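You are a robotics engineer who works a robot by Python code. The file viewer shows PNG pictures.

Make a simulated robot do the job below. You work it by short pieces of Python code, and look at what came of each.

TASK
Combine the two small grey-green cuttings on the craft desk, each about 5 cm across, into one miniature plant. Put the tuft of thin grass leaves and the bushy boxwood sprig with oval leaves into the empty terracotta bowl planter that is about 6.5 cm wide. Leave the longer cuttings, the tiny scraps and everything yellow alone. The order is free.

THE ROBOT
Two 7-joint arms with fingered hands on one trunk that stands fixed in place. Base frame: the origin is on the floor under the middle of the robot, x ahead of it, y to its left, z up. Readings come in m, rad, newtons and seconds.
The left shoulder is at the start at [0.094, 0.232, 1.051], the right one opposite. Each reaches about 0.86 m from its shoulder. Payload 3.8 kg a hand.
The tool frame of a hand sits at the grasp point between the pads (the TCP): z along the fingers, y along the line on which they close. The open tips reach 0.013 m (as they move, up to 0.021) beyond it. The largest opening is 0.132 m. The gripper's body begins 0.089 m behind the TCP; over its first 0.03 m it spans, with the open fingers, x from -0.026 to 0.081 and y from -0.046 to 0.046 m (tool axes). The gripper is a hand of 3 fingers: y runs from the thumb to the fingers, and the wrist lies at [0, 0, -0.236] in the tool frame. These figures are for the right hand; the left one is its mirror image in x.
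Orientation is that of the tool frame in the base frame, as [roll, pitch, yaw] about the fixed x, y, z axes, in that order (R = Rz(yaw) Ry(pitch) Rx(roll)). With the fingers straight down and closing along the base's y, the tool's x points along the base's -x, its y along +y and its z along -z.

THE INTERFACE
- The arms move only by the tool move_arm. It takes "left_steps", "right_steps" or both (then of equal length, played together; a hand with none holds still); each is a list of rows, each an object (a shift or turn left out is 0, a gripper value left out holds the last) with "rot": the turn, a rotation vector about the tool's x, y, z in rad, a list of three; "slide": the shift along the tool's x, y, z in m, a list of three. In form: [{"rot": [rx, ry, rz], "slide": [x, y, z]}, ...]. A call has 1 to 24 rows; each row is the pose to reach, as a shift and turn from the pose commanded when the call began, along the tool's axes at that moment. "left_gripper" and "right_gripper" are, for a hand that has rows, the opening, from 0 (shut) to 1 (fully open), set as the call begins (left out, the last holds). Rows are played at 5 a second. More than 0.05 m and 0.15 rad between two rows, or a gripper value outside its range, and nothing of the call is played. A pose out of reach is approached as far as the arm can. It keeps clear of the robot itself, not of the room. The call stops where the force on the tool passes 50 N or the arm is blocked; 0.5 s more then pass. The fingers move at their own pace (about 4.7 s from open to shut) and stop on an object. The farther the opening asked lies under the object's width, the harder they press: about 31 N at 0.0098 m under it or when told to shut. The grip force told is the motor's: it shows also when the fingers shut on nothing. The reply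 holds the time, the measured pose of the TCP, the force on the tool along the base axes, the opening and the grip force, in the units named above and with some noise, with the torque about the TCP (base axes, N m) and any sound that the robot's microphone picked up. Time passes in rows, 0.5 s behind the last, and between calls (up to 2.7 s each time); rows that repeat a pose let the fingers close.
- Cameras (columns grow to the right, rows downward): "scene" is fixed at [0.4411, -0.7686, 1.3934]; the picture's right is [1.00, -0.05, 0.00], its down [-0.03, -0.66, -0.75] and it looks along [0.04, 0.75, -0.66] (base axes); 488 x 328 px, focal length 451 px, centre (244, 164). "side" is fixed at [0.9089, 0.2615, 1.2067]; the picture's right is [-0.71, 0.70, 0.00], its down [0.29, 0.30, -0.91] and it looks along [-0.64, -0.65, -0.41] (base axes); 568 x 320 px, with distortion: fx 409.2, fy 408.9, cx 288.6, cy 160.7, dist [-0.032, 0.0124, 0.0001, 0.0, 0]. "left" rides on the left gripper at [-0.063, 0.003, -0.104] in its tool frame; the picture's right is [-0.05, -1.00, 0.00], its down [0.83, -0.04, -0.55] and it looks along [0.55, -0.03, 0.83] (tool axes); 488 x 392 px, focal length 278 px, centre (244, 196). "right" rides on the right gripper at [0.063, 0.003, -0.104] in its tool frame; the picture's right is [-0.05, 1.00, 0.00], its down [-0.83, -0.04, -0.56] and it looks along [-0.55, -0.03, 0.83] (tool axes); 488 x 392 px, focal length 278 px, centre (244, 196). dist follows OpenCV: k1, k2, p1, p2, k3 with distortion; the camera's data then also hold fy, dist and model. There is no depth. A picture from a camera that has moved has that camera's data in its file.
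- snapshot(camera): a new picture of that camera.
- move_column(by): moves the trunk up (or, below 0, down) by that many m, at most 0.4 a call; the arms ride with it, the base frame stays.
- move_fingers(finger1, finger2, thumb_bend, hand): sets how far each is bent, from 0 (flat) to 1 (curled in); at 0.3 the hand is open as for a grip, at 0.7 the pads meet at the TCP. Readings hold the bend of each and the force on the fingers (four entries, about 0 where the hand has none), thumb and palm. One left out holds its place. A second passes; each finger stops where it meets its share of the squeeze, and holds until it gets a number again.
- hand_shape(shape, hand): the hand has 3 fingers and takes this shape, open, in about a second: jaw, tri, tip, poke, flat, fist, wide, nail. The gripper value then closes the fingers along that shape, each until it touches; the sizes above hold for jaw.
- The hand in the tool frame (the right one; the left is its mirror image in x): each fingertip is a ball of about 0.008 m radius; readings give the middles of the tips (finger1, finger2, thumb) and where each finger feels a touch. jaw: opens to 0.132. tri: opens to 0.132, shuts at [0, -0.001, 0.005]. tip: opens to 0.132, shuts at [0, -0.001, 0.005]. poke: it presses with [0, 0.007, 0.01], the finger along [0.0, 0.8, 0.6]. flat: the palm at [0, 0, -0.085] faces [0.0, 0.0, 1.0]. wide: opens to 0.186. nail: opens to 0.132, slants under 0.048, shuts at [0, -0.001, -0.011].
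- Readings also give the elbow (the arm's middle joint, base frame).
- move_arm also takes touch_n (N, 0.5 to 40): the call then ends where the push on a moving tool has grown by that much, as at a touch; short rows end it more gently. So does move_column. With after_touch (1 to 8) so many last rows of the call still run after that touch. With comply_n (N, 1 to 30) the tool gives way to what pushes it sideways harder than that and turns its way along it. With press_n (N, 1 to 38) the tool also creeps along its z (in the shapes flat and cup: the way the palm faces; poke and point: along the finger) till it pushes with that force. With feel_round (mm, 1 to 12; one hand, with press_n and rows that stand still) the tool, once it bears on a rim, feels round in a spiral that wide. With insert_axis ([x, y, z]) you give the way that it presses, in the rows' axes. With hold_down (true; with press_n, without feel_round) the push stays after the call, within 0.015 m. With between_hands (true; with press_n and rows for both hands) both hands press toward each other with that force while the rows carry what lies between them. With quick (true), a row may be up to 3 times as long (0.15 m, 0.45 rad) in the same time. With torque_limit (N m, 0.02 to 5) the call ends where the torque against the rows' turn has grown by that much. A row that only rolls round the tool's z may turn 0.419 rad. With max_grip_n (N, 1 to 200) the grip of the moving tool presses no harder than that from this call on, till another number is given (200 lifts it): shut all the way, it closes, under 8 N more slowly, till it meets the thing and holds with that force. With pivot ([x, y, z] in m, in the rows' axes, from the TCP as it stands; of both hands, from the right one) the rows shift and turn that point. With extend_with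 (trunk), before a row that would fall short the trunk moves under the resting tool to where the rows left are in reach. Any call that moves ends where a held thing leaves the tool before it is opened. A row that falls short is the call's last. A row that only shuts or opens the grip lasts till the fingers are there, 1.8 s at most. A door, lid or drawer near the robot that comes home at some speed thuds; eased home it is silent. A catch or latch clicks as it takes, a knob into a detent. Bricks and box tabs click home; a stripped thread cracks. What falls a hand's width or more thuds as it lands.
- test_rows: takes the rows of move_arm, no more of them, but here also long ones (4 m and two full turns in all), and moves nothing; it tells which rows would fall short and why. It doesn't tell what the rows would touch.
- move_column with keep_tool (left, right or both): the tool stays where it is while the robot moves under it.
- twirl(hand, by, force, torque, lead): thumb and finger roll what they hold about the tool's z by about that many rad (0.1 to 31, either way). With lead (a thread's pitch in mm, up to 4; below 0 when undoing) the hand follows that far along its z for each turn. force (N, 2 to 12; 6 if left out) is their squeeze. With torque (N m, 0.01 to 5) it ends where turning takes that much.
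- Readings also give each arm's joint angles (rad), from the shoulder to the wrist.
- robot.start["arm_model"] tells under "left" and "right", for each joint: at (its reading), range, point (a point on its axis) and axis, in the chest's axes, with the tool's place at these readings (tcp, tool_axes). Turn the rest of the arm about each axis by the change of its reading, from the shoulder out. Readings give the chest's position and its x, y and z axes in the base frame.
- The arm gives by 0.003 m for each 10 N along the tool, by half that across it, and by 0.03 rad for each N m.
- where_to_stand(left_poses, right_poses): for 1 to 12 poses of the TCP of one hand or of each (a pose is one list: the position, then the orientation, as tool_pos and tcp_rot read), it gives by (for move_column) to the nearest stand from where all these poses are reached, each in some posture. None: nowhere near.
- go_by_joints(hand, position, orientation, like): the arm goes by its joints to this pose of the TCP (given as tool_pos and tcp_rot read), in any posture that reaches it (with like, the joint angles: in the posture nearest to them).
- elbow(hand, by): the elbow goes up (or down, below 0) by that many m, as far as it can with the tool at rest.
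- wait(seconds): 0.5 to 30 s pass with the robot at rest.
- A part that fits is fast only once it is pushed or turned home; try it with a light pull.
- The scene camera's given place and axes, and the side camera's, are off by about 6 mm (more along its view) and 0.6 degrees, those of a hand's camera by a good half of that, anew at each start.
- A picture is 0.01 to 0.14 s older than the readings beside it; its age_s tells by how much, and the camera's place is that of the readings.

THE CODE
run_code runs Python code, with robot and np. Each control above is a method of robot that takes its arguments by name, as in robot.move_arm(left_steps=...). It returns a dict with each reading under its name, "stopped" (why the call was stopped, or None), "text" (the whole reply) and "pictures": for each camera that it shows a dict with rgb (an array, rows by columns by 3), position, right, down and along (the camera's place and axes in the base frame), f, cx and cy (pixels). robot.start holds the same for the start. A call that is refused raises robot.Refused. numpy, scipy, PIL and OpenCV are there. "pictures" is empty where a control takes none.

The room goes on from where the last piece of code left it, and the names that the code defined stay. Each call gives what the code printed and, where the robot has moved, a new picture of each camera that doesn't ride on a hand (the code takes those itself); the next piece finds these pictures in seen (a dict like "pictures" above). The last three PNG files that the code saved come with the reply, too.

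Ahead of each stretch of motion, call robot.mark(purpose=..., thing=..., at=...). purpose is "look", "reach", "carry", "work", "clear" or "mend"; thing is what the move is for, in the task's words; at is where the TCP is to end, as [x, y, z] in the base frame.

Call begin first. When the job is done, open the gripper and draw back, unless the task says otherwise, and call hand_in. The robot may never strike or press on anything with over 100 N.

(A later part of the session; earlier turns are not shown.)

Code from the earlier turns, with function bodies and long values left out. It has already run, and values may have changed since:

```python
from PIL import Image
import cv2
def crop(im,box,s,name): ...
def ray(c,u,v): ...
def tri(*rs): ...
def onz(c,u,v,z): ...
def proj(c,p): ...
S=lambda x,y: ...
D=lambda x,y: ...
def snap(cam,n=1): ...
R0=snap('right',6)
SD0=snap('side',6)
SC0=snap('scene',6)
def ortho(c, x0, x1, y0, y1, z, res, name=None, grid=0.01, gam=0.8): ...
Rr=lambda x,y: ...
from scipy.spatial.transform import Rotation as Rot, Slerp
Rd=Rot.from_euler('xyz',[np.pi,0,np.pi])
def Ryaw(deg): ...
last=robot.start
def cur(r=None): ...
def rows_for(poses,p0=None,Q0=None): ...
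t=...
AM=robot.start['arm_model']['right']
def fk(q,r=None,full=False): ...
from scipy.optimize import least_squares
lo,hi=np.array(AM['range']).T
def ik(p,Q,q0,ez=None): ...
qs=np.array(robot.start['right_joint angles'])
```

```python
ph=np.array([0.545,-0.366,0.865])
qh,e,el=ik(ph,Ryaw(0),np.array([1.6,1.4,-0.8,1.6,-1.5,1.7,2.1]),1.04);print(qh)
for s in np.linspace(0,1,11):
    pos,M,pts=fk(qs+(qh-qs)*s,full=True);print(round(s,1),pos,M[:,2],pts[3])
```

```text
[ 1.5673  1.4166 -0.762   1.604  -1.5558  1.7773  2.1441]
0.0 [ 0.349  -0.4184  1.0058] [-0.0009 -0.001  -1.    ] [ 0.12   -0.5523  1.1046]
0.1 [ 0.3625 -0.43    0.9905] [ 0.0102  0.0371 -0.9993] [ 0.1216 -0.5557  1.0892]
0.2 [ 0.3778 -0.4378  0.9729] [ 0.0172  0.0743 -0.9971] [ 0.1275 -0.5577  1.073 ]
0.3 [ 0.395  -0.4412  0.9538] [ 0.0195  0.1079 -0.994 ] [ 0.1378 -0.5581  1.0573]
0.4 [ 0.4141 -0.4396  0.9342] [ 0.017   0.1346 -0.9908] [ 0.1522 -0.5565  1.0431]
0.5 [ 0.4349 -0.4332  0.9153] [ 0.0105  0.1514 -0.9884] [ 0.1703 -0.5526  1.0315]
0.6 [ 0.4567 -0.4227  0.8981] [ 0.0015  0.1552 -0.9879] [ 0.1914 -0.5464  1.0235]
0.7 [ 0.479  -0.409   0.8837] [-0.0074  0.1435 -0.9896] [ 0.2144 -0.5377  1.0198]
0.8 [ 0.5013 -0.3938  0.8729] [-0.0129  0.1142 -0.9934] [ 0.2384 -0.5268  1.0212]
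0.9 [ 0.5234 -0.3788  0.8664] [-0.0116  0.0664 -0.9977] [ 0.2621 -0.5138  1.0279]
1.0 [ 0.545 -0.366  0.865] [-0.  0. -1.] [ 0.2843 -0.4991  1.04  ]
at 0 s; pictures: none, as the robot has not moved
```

```python
def show(r):
    global last; last=r
    print({k.replace('right_',''):r[k] for k in ('stopped','time_s','right_tool_pos','right_tcp_rot','right_force','right_width','right_finger_force','right_bend','right_finger forces','right_fingertips','right_joint angles','chest position') if k in r})
robot.mark(purpose='reach',thing='tuft of thin grass leaves',at=[0.555,-0.365,0.765])
r=robot.go_by_joints(hand='right',position=[float(a) for a in ph],orientation=[-np.pi,0.0,-np.pi],like=[float(a) for a in qh]);show(r)
R1=snap('right',4)
crop(R1['rgb'],(0,0,488,392),3,'a.png')
ortho(R1,0.52,0.62,-0.415,-0.315,0.765,0.0001,'b.png')
```

```text
{'stopped': None, 'time_s': 3.9, 'tool_pos': [0.5446, -0.3667, 0.865], 'tcp_rot': [3.14, 0.002, -3.141], 'force': [0.1, -0.2, -0.3], 'width': 0.1321, 'finger_force': 0.0, 'bend': [0.3, 0.3, 0.3], 'finger forces': [0.1, 0.0, 0.0, 0.0, 0.0, 0.0], 'fingertips': [[0.0118, 0.0744, 0.0047], [-0.012, 0.0734, 0.0046], [-0.0004, -0.0748, 0.0041]], 'joint angles': [1.555, 1.412, -0.745, 1.604, -1.562, 1.782, 2.143], 'chest position': [0.0496, -0.0002, 1.0353]}
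at 4 s; pictures: scene, side, a.png, b.png
```

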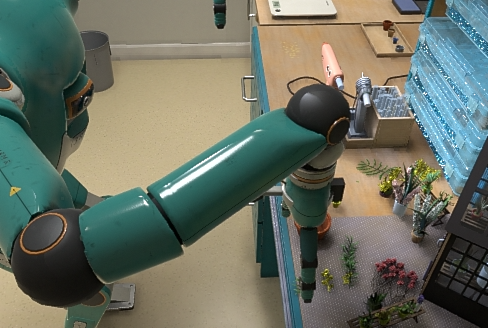

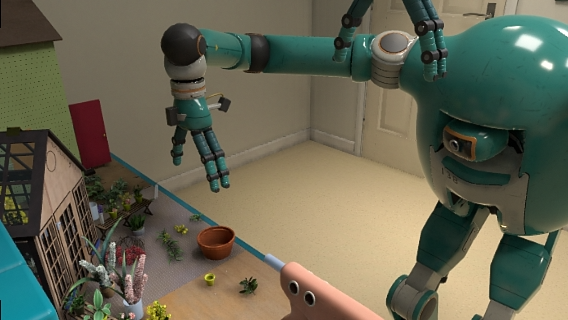

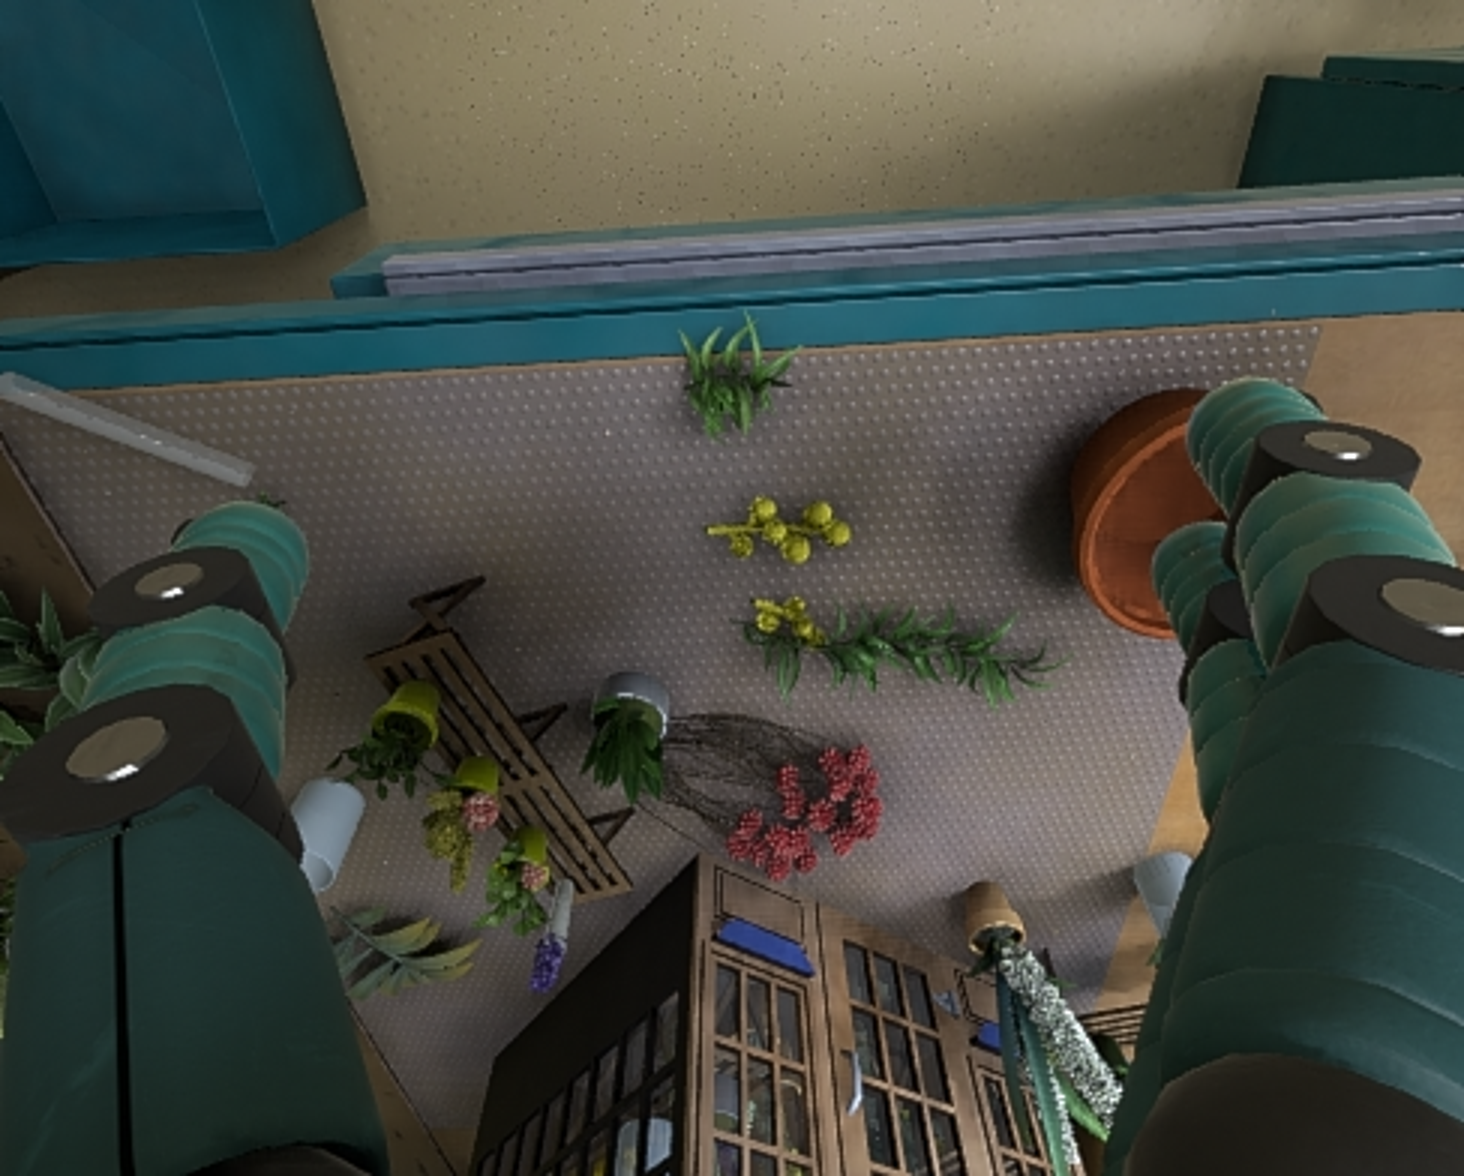

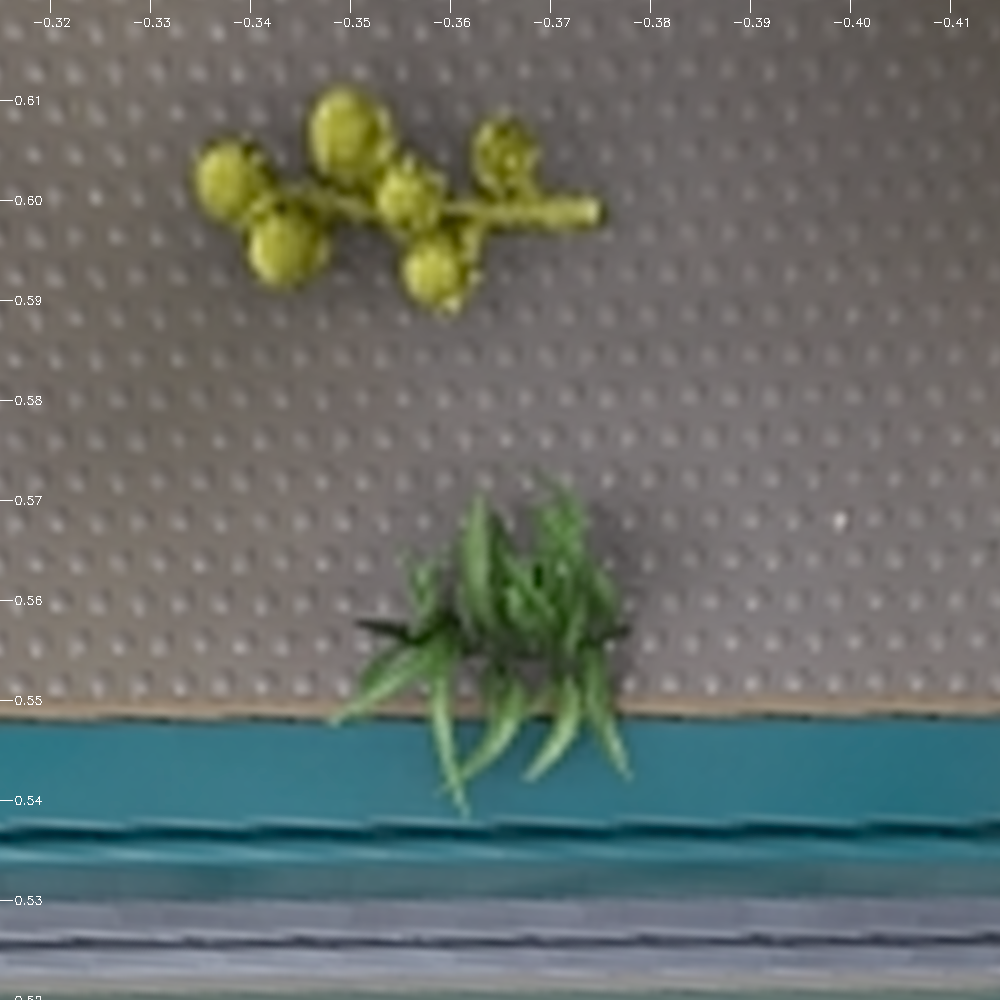

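```python
def sm(s): return s*s*(3-2*s)
def line(p1,Q1,n,p0=None,Q0=None):
    if p0 is None: p0,Q0=cur()
    sl=Slerp([0,1],Rot.concatenate([Q0,Q1]))
    return [(p0+(np.array(p1)-p0)*sm(s),sl(sm(s))) for s in np.arange(1,n+1)/n]
r=robot.hand_shape(shape='nail',hand='right');show(r)
cmd=(ph.copy(),Ryaw(0))
def go(poses,grip=None,**kw):
    global cmd
    if grip is not None: kw['right_gripper']=float(grip)
    r=robot.move_arm(right_steps=rows_for(poses,*cmd),**kw);show(r)
    cmd=(np.array(poses[-1][0],float),poses[-1][1]) if (r['stopped'] is None and 'press_n' not in kw) else cur(r)
    return r
r=go(line([0.555,-0.364,0.792],Ryaw(0),14,*cmd),grip=0.35)
def tips(r=None):
    r=r or last;p,Q=cur(r);return p+Q.apply(np.array(r['right_fingertips']))
def overlay(c,box,s,name,pts=(),rad=0.008):
    im=np.array(Image.fromarray(c['rgb']).crop(box).resize(((box[2]-box[0])*s,(box[3]-box[1])*s),Image.BICUBIC))
    im=(255*(im/255.)**0.75).astype(np.uint8)
    for p in pts:
        u=(proj(c,p)-box[:2])*s;d=(p-c['position'])@c['along']
        cv2.circle(im,(int(u[0]),int(u[1])),max(1,int(rad/d*c['f']*s)),(255,0,0),1)
    if name: Image.fromarray(im).save(name)
    return im
R2=snap('right',4);SD2=snap('side',4)
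overlay(R2,(94,60,394,300),4,'a.png',tips())
overlay(SD2,(150,140,260,270),8,'b.png',tips())
print(tips())
```

```text
{'stopped': None, 'time_s': 4.8, 'tool_pos': [0.5449, -0.3657, 0.8651], 'tcp_rot': [3.138, 0.003, 3.14], 'force': [-1.1, -0.6, 0.8], 'width': 0.1321, 'finger_force': 0.1, 'bend': [0.3, 0.3, 0.3], 'finger forces': [0.0, 0.0, 0.0, 0.1, 0.1, 0.1], 'fingertips': [[0.0118, 0.0744, 0.0047], [-0.012, 0.0734, 0.0046], [-0.0004, -0.0748, 0.0041]], 'joint angles': [1.555, 1.41, -0.745, 1.6, -1.562, 1.782, 2.14], 'chest position': [0.0496, -0.0002, 1.0352]}
{'stopped': None, 'time_s': 7.9, 'tool_pos': [0.556, -0.3645, 0.793], 'tcp_rot': [3.138, 0.001, 3.14], 'force': [-0.1, 0.0, -0.4], 'width': 0.0477, 'finger_force': 0.1, 'bend': [0.6, 0.6, 0.42], 'finger forces': [0.1, 0.0, 0.1, 0.0, 0.0, 0.1], 'fingertips': [[0.0123, 0.0313, -0.0098], [-0.0113, 0.0309, -0.0114], [0.0, -0.0326, -0.0121]], 'joint angles': [1.447, 1.353, -0.787, 1.574, -1.644, 1.644, 2.124], 'chest position': [0.0496, -0.0002, 1.0352]}
[[ 0.5437 -0.3332  0.8029]
 [ 0.5673 -0.3337  0.8045]
 [ 0.5559 -0.3971  0.805 ]]
at 8 s; pictures: scene, side, a.png, b.png
```

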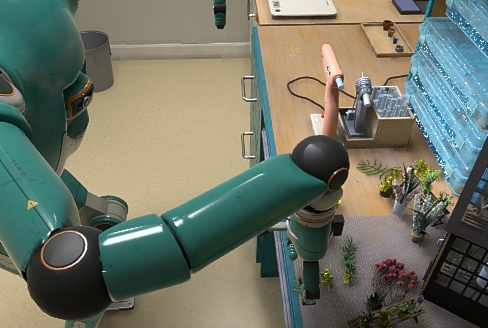

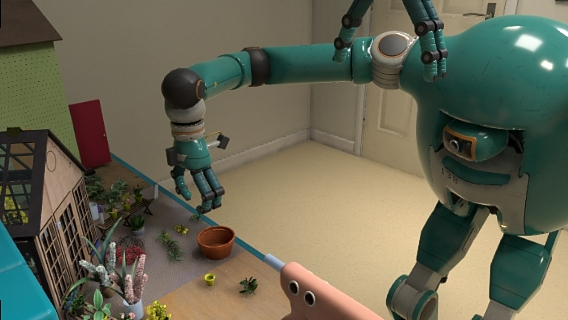

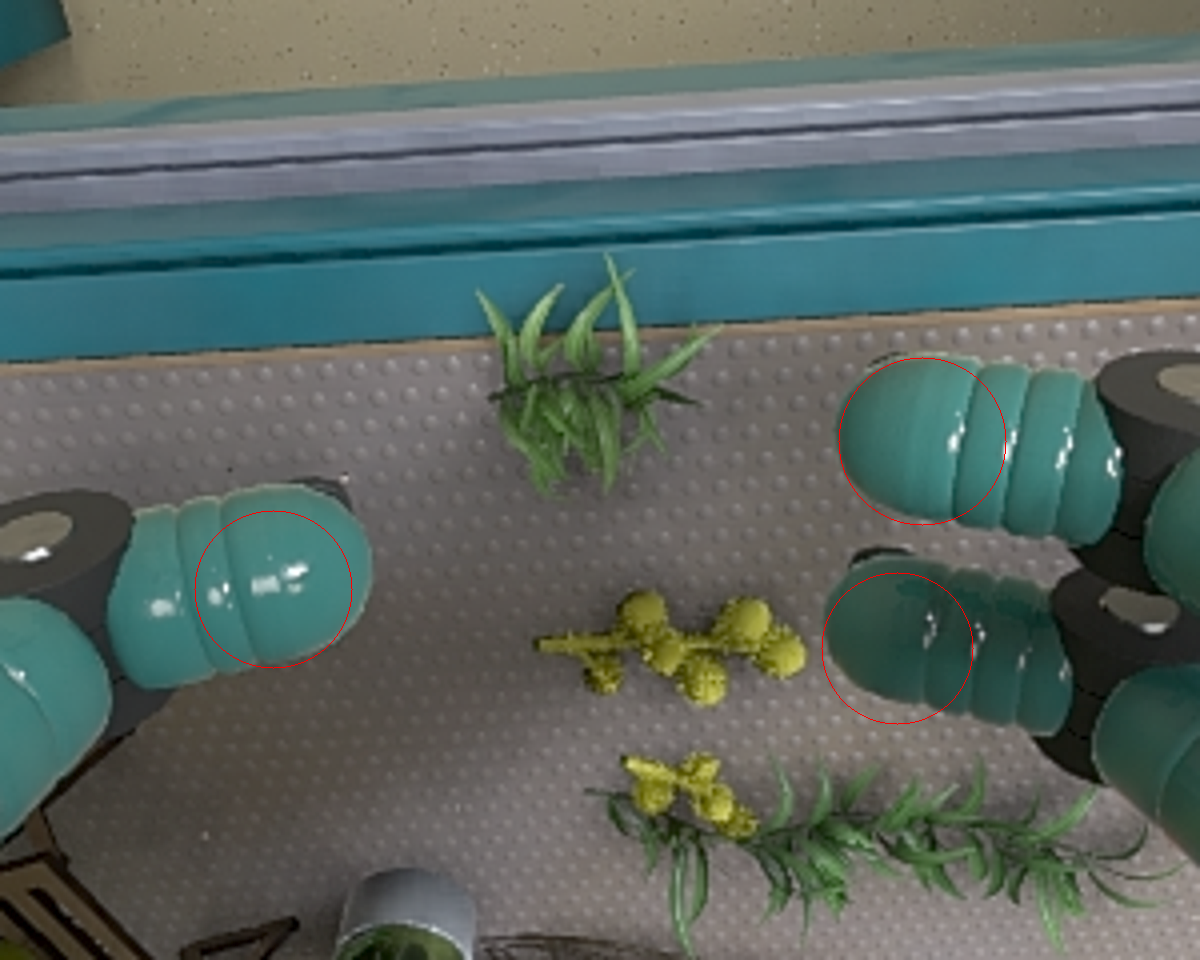

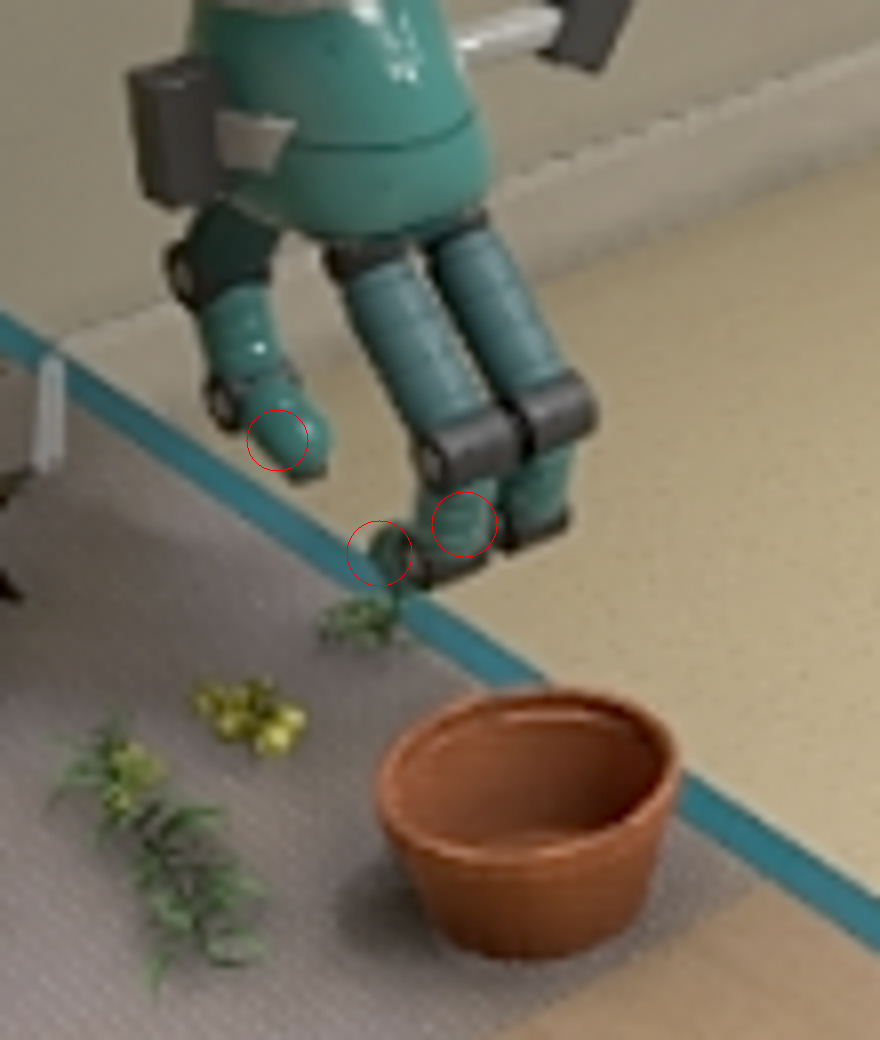

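```python
A=lambda x,y:ray(R2,94+x/4,60+y/4)
def O(c,x1,y1,z,res): 
    def g(u,v):
        p=np.array([x1-v*res,y1-u*res,z]);d=p-c['position'];return np.array(c['position']),d/np.linalg.norm(d)
    return g
B=O(R1,0.62,-0.315,0.765,0.0001)
for n,a,b in [('leaf+y',(724,325),(330,723)),('dark tip',(701,404),(355,623)),('stem end',(490,398),(630,632)),('leaf-y',(477,290),(632,780)),('leaf2',(563,285),(525,780)),('leaf3',(607,254),(467,815)),('leaf far',(608,492),(479,490)),('ystem',(535,645),(602,211)),('yball',(780,653),(230,180))]:
    print(n,tri(A(*a),B(*b)))
ortho(R2,0.52,0.62,-0.415,-0.315,0.765,0.0001,'b.png')
# desk height by matching mat texture
for z in np.arange(0.755,0.767,0.001):
    a=ortho(R1,0.53,0.56,-0.35,-0.33,z,0.0002,grid=0).astype(float);b=ortho(R2,0.53,0.56,-0.35,-0.33,z,0.0002,grid=0).astype(float)
    print(round(z,3),round(np.corrcoef(a.ravel(),b.ravel())[0,1],3))
```

```text
leaf+y (array([ 0.5502, -0.3475,  0.7571]), [2.4787058398111103e-05, 2.4787058398034352e-05])
dark tip (array([ 0.558 , -0.3508,  0.7642]), [0.0003275195434467866, 0.0003275195434468012])
stem end (array([ 0.5595, -0.3791,  0.7569]), [0.0005015548726427265, 0.0005015548726428345])
leaf-y (array([ 0.5442, -0.3792,  0.7565]), [0.0004618812908347289, 0.00046188129083467853])
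leaf2 (array([ 0.5457, -0.3682,  0.752 ]), [0.0004128725560591487, 0.00041287255605919397])
leaf3 (array([ 0.5433, -0.3621,  0.7473]), [0.0004596817231390152, 0.0004596817231390082])
leaf far (array([ 0.5723, -0.3634,  0.7619]), [0.0005162816727383324, 0.0005162816727383106])
ystem (array([ 0.6039, -0.3764,  0.7559]), [0.0006875663772965818, 0.0006875663772967031])
yball (array([ 0.6074, -0.3374,  0.7559]), [0.0004480779993876131, 0.00044807799938768417])
0.755 0.753
0.756 0.724
0.757 0.695
0.758 0.666
0.759 0.639
0.76 0.617
0.761 0.597
0.762 0.578
0.763 0.559
0.764 0.54
0.765 0.523
0.766 0.507
0.767 0.493
at 8 s; pictures: b.png
```

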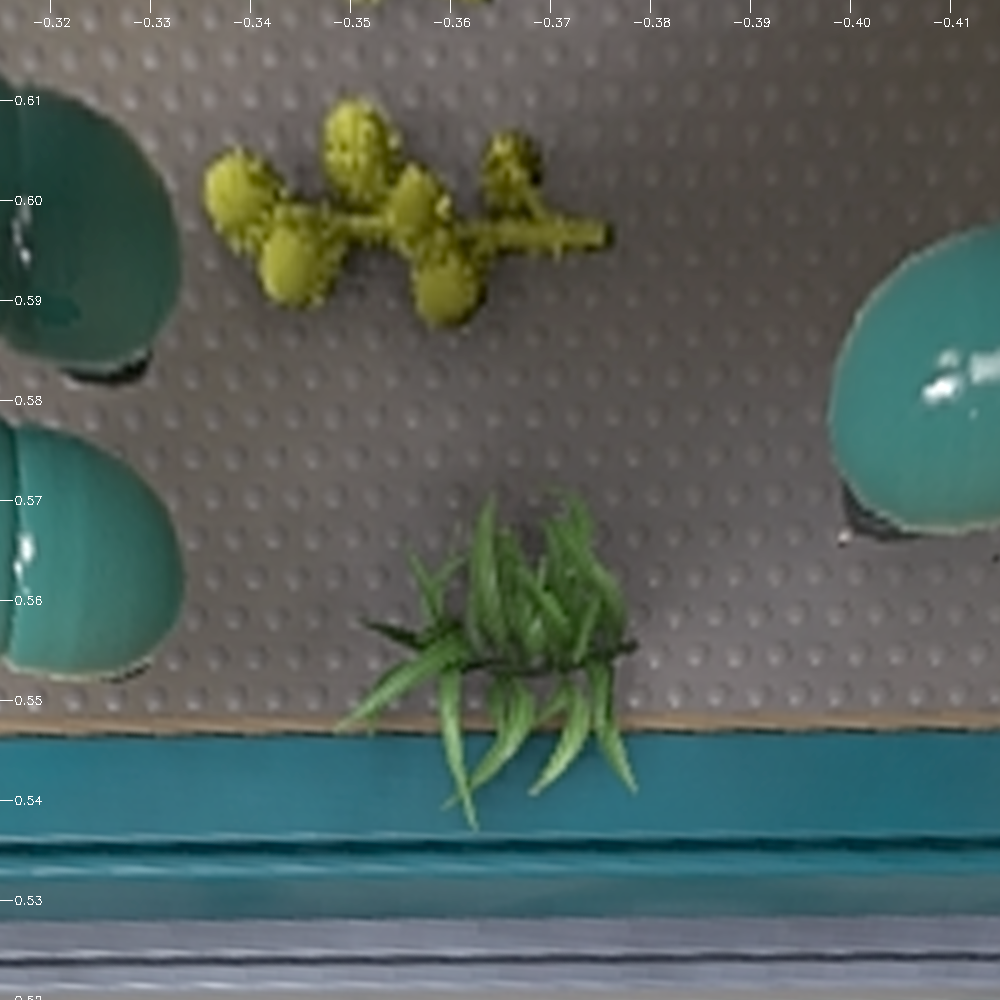

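```python
zs=list(np.arange(0.787,0.766,-0.005))+list(np.arange(0.764,0.7415,-0.002))
r=go([([0.5558,-0.3642,z],Ryaw(0)) for z in zs],touch_n=2.5)
print(r['text'])
R3=snap('right',3);SD3=snap('side',3)
overlay(R3,(94,90,394,330),4,'a.png',tips())
overlay(SD3,(150,150,260,270),8,'b.png')
```

```text
{'stopped': "stopped in row 12 (right hand): the force on the tool changed by as much as was asked; the commanded pose now lies on the row's line, as far along as the tool got", 'time_s': 10.8, 'tool_pos': [0.5559, -0.3644, 0.7584], 'tcp_rot': [3.138, 0.003, 3.14], 'force': [0.3, 0.7, 2.0], 'width': 0.0471, 'finger_force': 0.1, 'bend': [0.6, 0.6, 0.42], 'finger forces': [0.7, 0.7, 0.1, 0.0, 0.0, 0.0], 'fingertips': [[0.0123, 0.0313, -0.0098], [-0.0113, 0.0309, -0.0114], [-0.0002, -0.0336, -0.0118]], 'joint angles': [1.395, 1.326, -0.806, 1.564, -1.681, 1.58, 2.117], 'chest position': [0.0494, -0.0001, 1.0352]}
time_s: 10.8
left_tool_pos: [0.4368, -0.0402, 1.1034]
left_tcp_rot: [-3.14, 0.0, -3.14]
left_force: [0.5, 0.1, 0.0]
left_torque: [0.02, 0.01, 0.02]
left_width: 0.1321
left_finger_force: 0.0
left_shape: jaw
left_bend: [0.3, 0.3, 0.3]
left_finger forces: [0.0, 0.0, 0.1, 0.1, 0.0, 0.0]
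left_fingertips: [[-0.0121, 0.0738, 0.005], [0.0119, 0.0729, 0.0049], [-0.0006, -0.0756, 0.0041]]
left_joint angles: [2.578, 0.621, -1.141, 1.328, -1.112, 1.951, -0.143]
left_elbow: [0.371, 0.2233, 1.2175]
right_tool_pos: [0.5559, -0.3644, 0.7584]
right_tcp_rot: [3.138, 0.003, 3.14]
right_force: [0.3, 0.7, 2.0]
right_torque: [0.04, -0.04, -0.03]
right_width: 0.0471
right_finger_force: 0.1
right_shape: nail
right_bend: [0.6, 0.6, 0.42]
right_finger forces: [0.7, 0.7, 0.1, 0.0, 0.0, 0.0]
right_fingertips: [[0.0123, 0.0313, -0.0098], [-0.0113, 0.0309, -0.0114], [-0.0002, -0.0336, -0.0118]]
right_touch: [[0.0116, 0.0267, -0.0016], [-0.0101, 0.0268, -0.0026], -]
right_joint angles: [1.395, 1.326, -0.806, 1.564, -1.681, 1.58, 2.117]
right_elbow: [0.286, -0.4948, 0.9923]
right joints allow a turn about the tool's z of: [0.873, -5.061]
trunk travel left (down, up): [-0.336, 0.145]
chest position: [0.0494, -0.0001, 1.0352]
chest axes: [[0.8649, 0.0, -0.502], [0.0, 1.0, -0.0001], [0.502, 0.0001, 0.8649]]
stopped in row 12 (right hand): the force on the tool changed by as much as was asked; the commanded pose now lies on the row's line, as far along as the tool got
at 11 s; pictures: scene, side, a.png, b.png
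```

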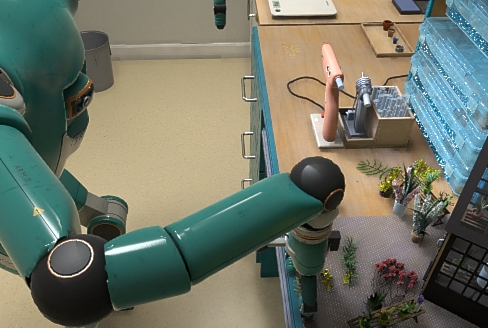

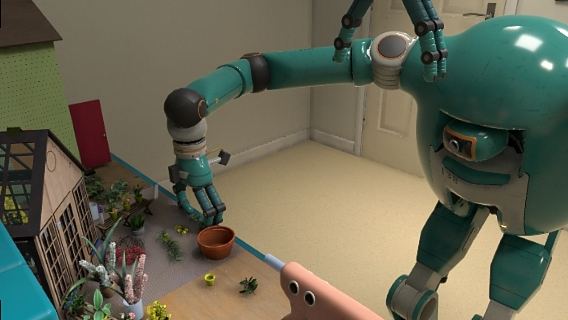

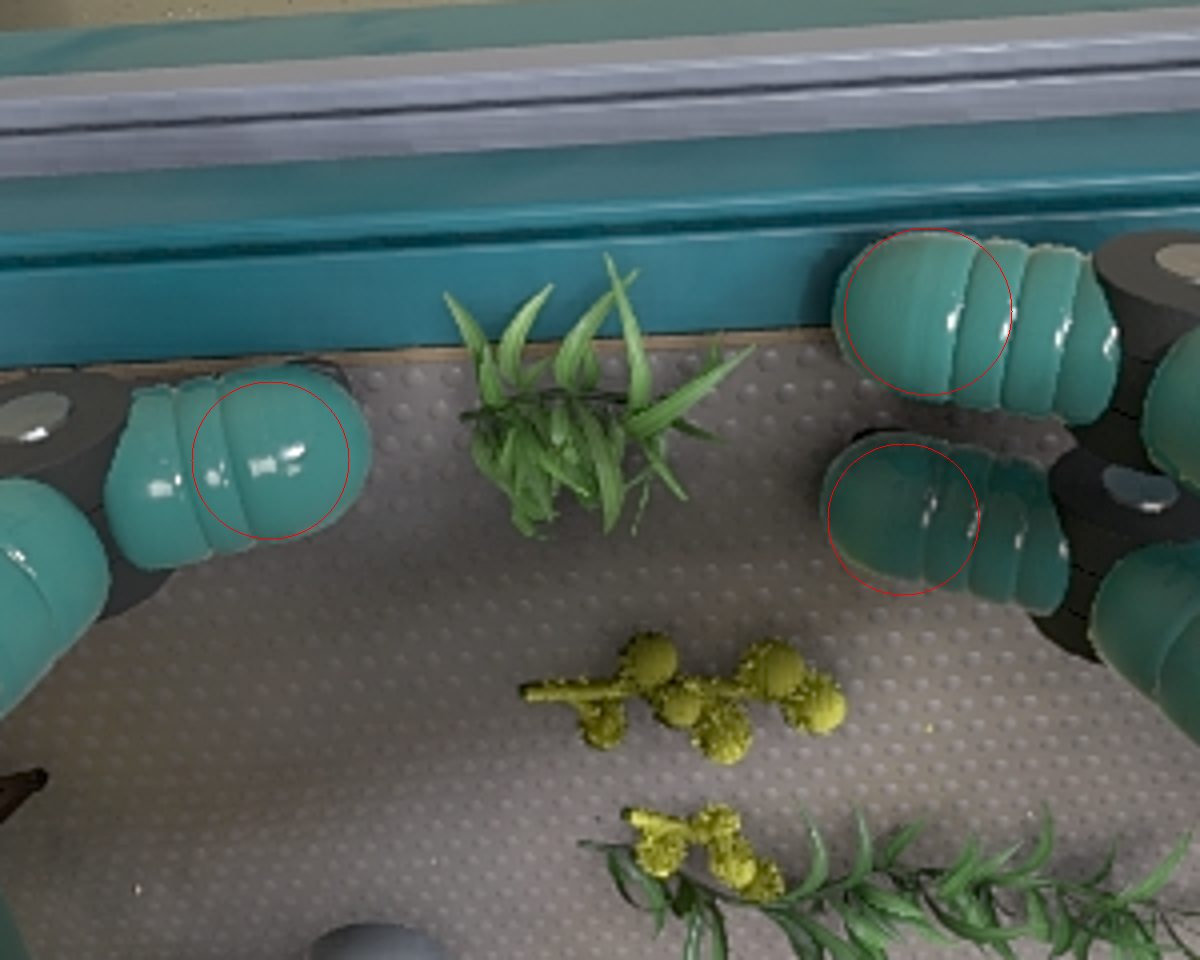

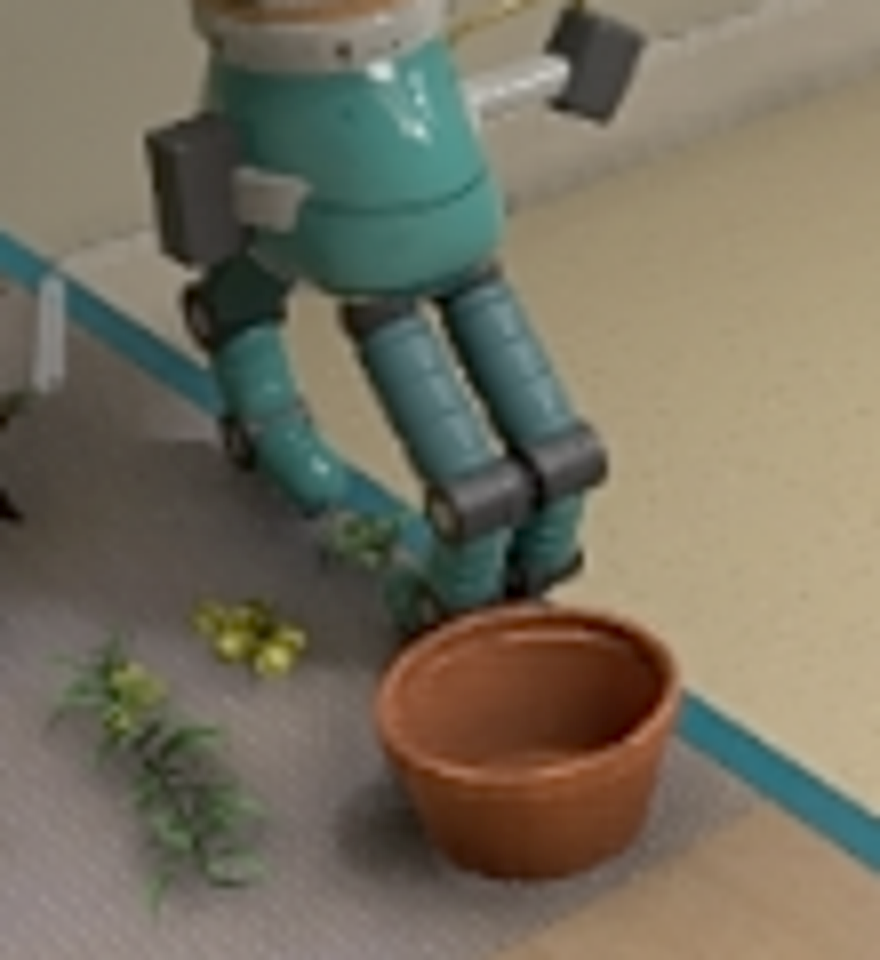

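```python
r=go([cmd]*4,grip=0,max_grip_n=5,press_n=2)
print(r.get('right_touch'))
R4=snap('right',3);SD4=snap('side',3)
overlay(R4,(94,90,394,330),4,'a.png',tips())
overlay(SD4,(150,150,260,270),8,'b.png')
```

```text
{'stopped': None, 'time_s': 13.2, 'tool_pos': [0.5558, -0.3646, 0.758], 'tcp_rot': [3.14, 0.003, 3.14], 'force': [-0.1, -0.4, 2.6], 'width': 0.0136, 'finger_force': 5.0, 'bend': [0.72, 0.73, 0.53], 'finger forces': [2.9, 2.2, 0.1, 0.1, 7.4, 0.1], 'fingertips': [[0.0112, 0.0135, -0.0113], [-0.0125, 0.0122, -0.0107], [-0.0001, -0.0195, -0.0122]], 'joint angles': [1.395, 1.326, -0.806, 1.564, -1.682, 1.58, 2.119], 'chest position': [0.0495, -0.0002, 1.0352]}
[[0.0117, 0.0078, -0.0099], [-0.0118, 0.0075, -0.0097], [0.001, -0.014, -0.005]]
at 13 s; pictures: scene, side, a.png, b.png
```

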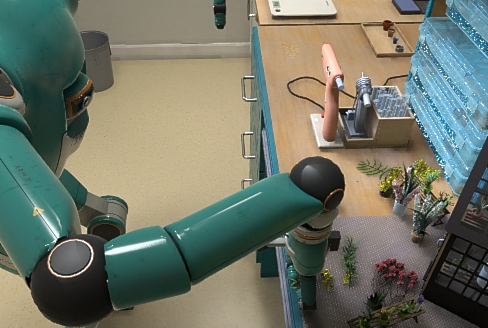

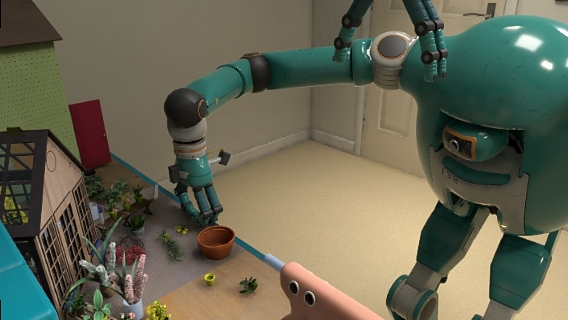

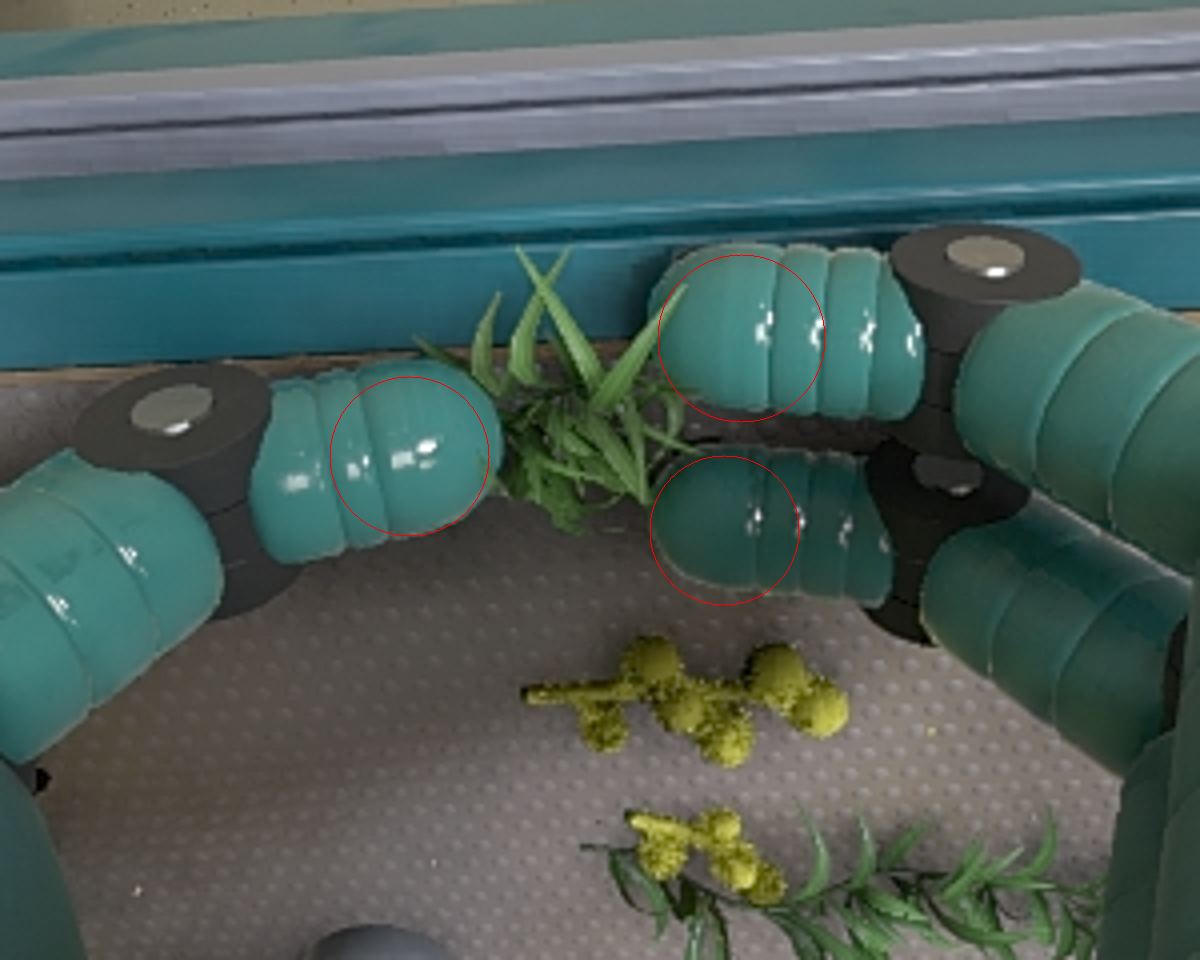

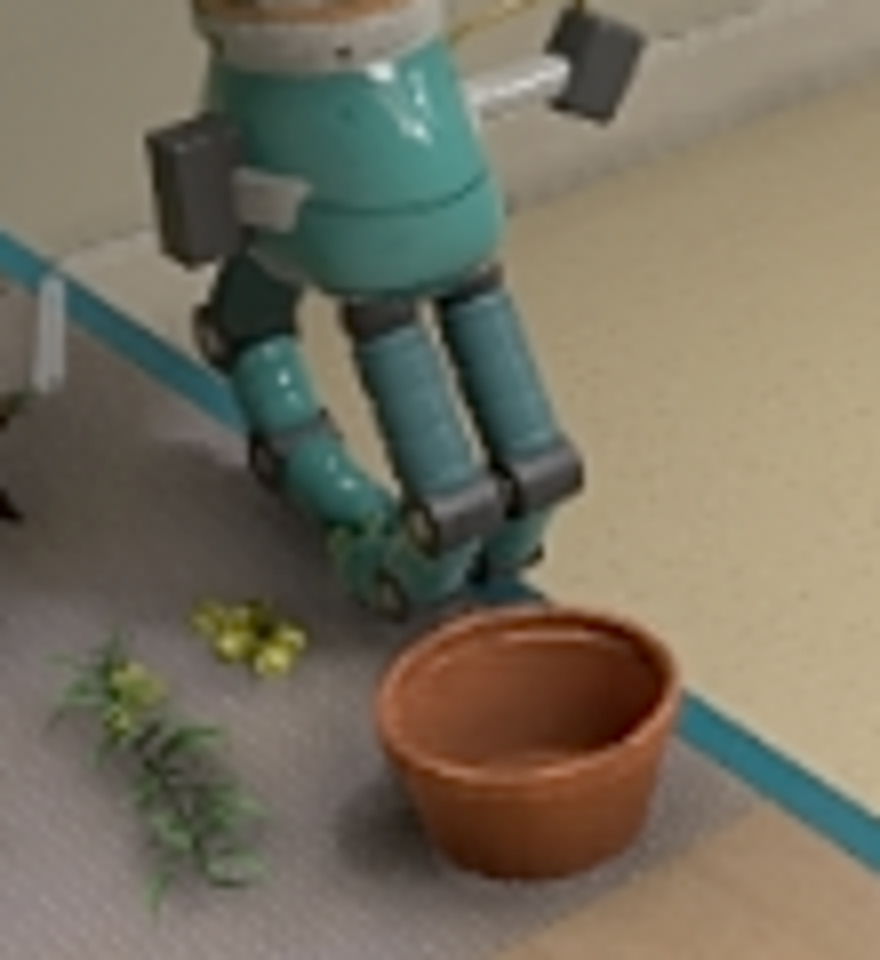

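```python
def rim(c,box,s,cen,rad):
    im=overlay(c,box,s,None)
    for a in np.linspace(0,2*np.pi,60):
        u=(proj(c,np.array(cen)+rad*np.array([np.cos(a),np.sin(a),0]))-box[:2])*s
        cv2.circle(im,(int(u[0]),int(u[1])),1,(0,255,255),-1)
    return im
bc=np.array([0.587,-0.248,0.794])
def bx(c,h):
    u=proj(c,bc).astype(int);return (u[0]-h,u[1]-h,u[0]+h,u[1]+h)
Image.fromarray(np.vstack([np.hstack([rim(SC0,bx(SC0,30),9,bc,0.031),rim(SD0,bx(SD0,30),9,bc,0.031)]),np.hstack([rim(R0,bx(R0,30),9,bc,0.031),rim(R1,bx(R1,54),5,bc,0.031)])])).save('a.png')
```

```text
at 13 s; pictures: a.png
```

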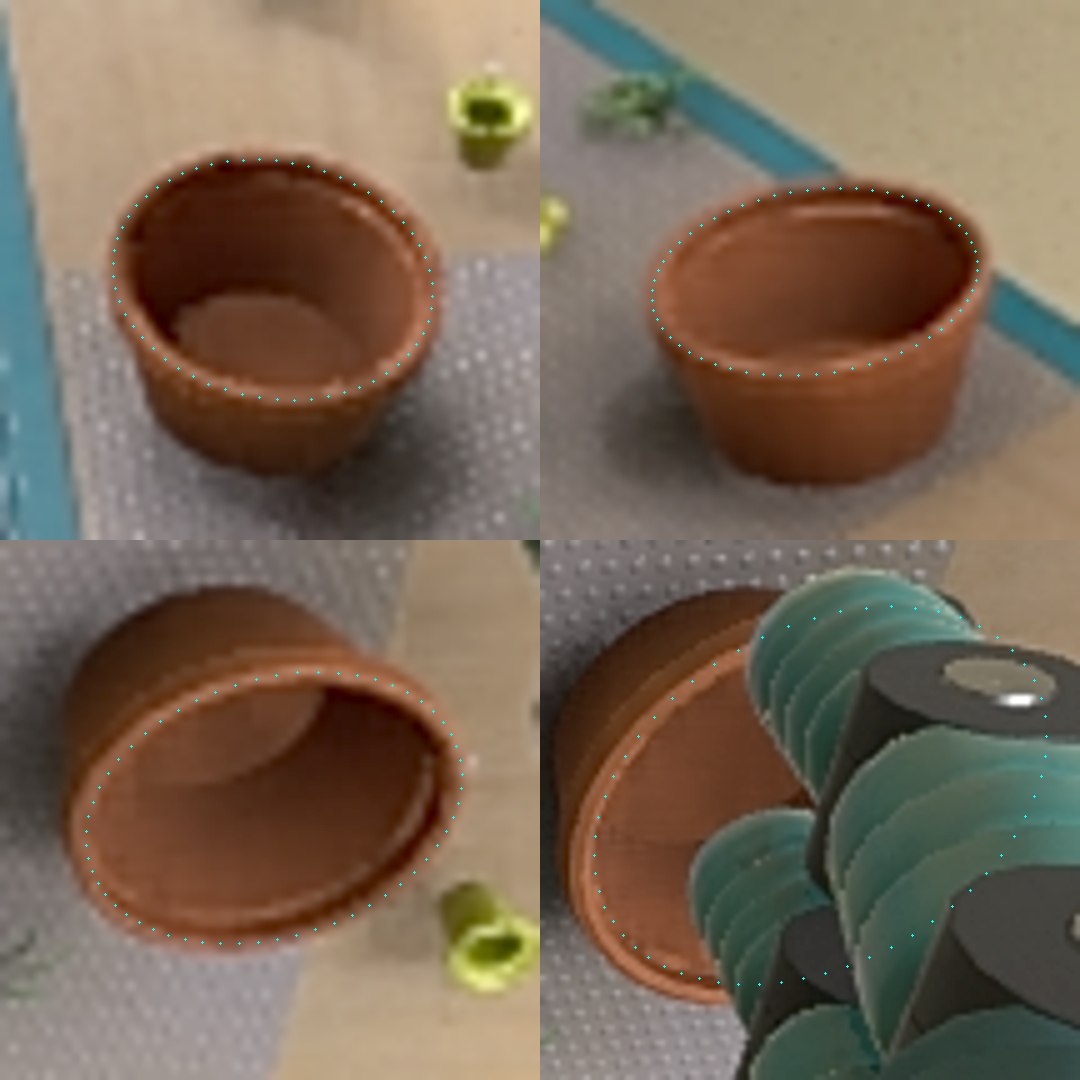

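```python
def bez(ps,n,Q0=None,Q1=None):
    from math import comb
    ps=np.array(ps,float);k=len(ps)-1;t=np.linspace(0,1,400)[:,None]
    c=sum(comb(k,i)*t**i*(1-t)**(k-i)*ps[i] for i in range(k+1))
    L=np.r_[0,np.cumsum(np.linalg.norm(np.diff(c,axis=0),axis=1))];L/=L[-1]
    sl=Slerp([0,1],Rot.concatenate([Q0,Q1]))
    return [(np.array([np.interp(sm(s),L,c[:,j]) for j in range(3)]),sl(sm(s))) for s in np.arange(1,n+1)/n]
p0=cmd[0]
path=bez([p0,p0+[0,0,0.05],p0+[0,0,0.085],[0.587,-0.254,0.845],[0.587,-0.254,0.804]],20,cmd[1],Ryaw(0))
print(np.array([p for p,_ in path]))
t=robot.test_rows(right_steps=rows_for(path,*cmd));print(t['text'])
if 'row' not in str(t.get('right hand would fall short','')) or 'no row' in t['text']:
    robot.mark(purpose='carry',thing='tuft of thin grass leaves',at=[0.587,-0.254,0.795])
    r=go(path)
    R5=snap('right',3);SD5=snap('side',3)
    Image.fromarray(rim(R5,(64,70,424,360),3,[0.587,-0.249,0.794],0.031)).save('a.png')
    overlay(SD5,(160,160,270,280),8,'b.png')
```

```text
[[ 0.5558 -0.3646  0.7593]
 [ 0.5558 -0.3646  0.763 ]
 [ 0.5558 -0.3645  0.7687]
 [ 0.5559 -0.3642  0.7764]
 [ 0.5562 -0.3633  0.7856]
 [ 0.5568 -0.361   0.7959]
 [ 0.5581 -0.3563  0.8064]
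 [ 0.5603 -0.3487  0.8159]
 [ 0.5632 -0.3384  0.8232]
 [ 0.5665 -0.3266  0.8281]
 [ 0.57   -0.3142  0.8308]
 [ 0.5735 -0.3017  0.8316]
 [ 0.5769 -0.2898  0.8308]
 [ 0.58   -0.2788  0.8285]
 [ 0.5827 -0.2693  0.8247]
 [ 0.5848 -0.2618  0.8198]
 [ 0.5862 -0.2569  0.8142]
 [ 0.5868 -0.2546  0.8089]
 [ 0.587  -0.254   0.8053]
 [ 0.587  -0.254   0.804 ]]
every row is in reach
right fingertips at the last pose, as now bent (base frame): [[0.574, -0.24, 0.813], [0.598, -0.241, 0.813], [0.587, -0.272, 0.814]]
{'stopped': None, 'time_s': 17.5, 'tool_pos': [0.5877, -0.2547, 0.8013], 'tcp_rot': [3.14, 0.001, 3.14], 'force': [0.7, 0.4, -0.1], 'width': 0.0129, 'finger_force': 4.7, 'bend': [0.72, 0.73, 0.53], 'finger forces': [2.5, 2.6, 0.1, 0.1, 7.5, 0.1], 'fingertips': [[0.0124, 0.0127, -0.0109], [-0.0125, 0.0122, -0.0107], [-0.0001, -0.0195, -0.0122]], 'joint angles': [1.618, 1.089, -0.848, 1.51, -1.728, 1.742, 2.313], 'chest position': [0.0496, -0.0002, 1.0352]}
at 18 s; pictures: scene, side, a.png, b.png
```

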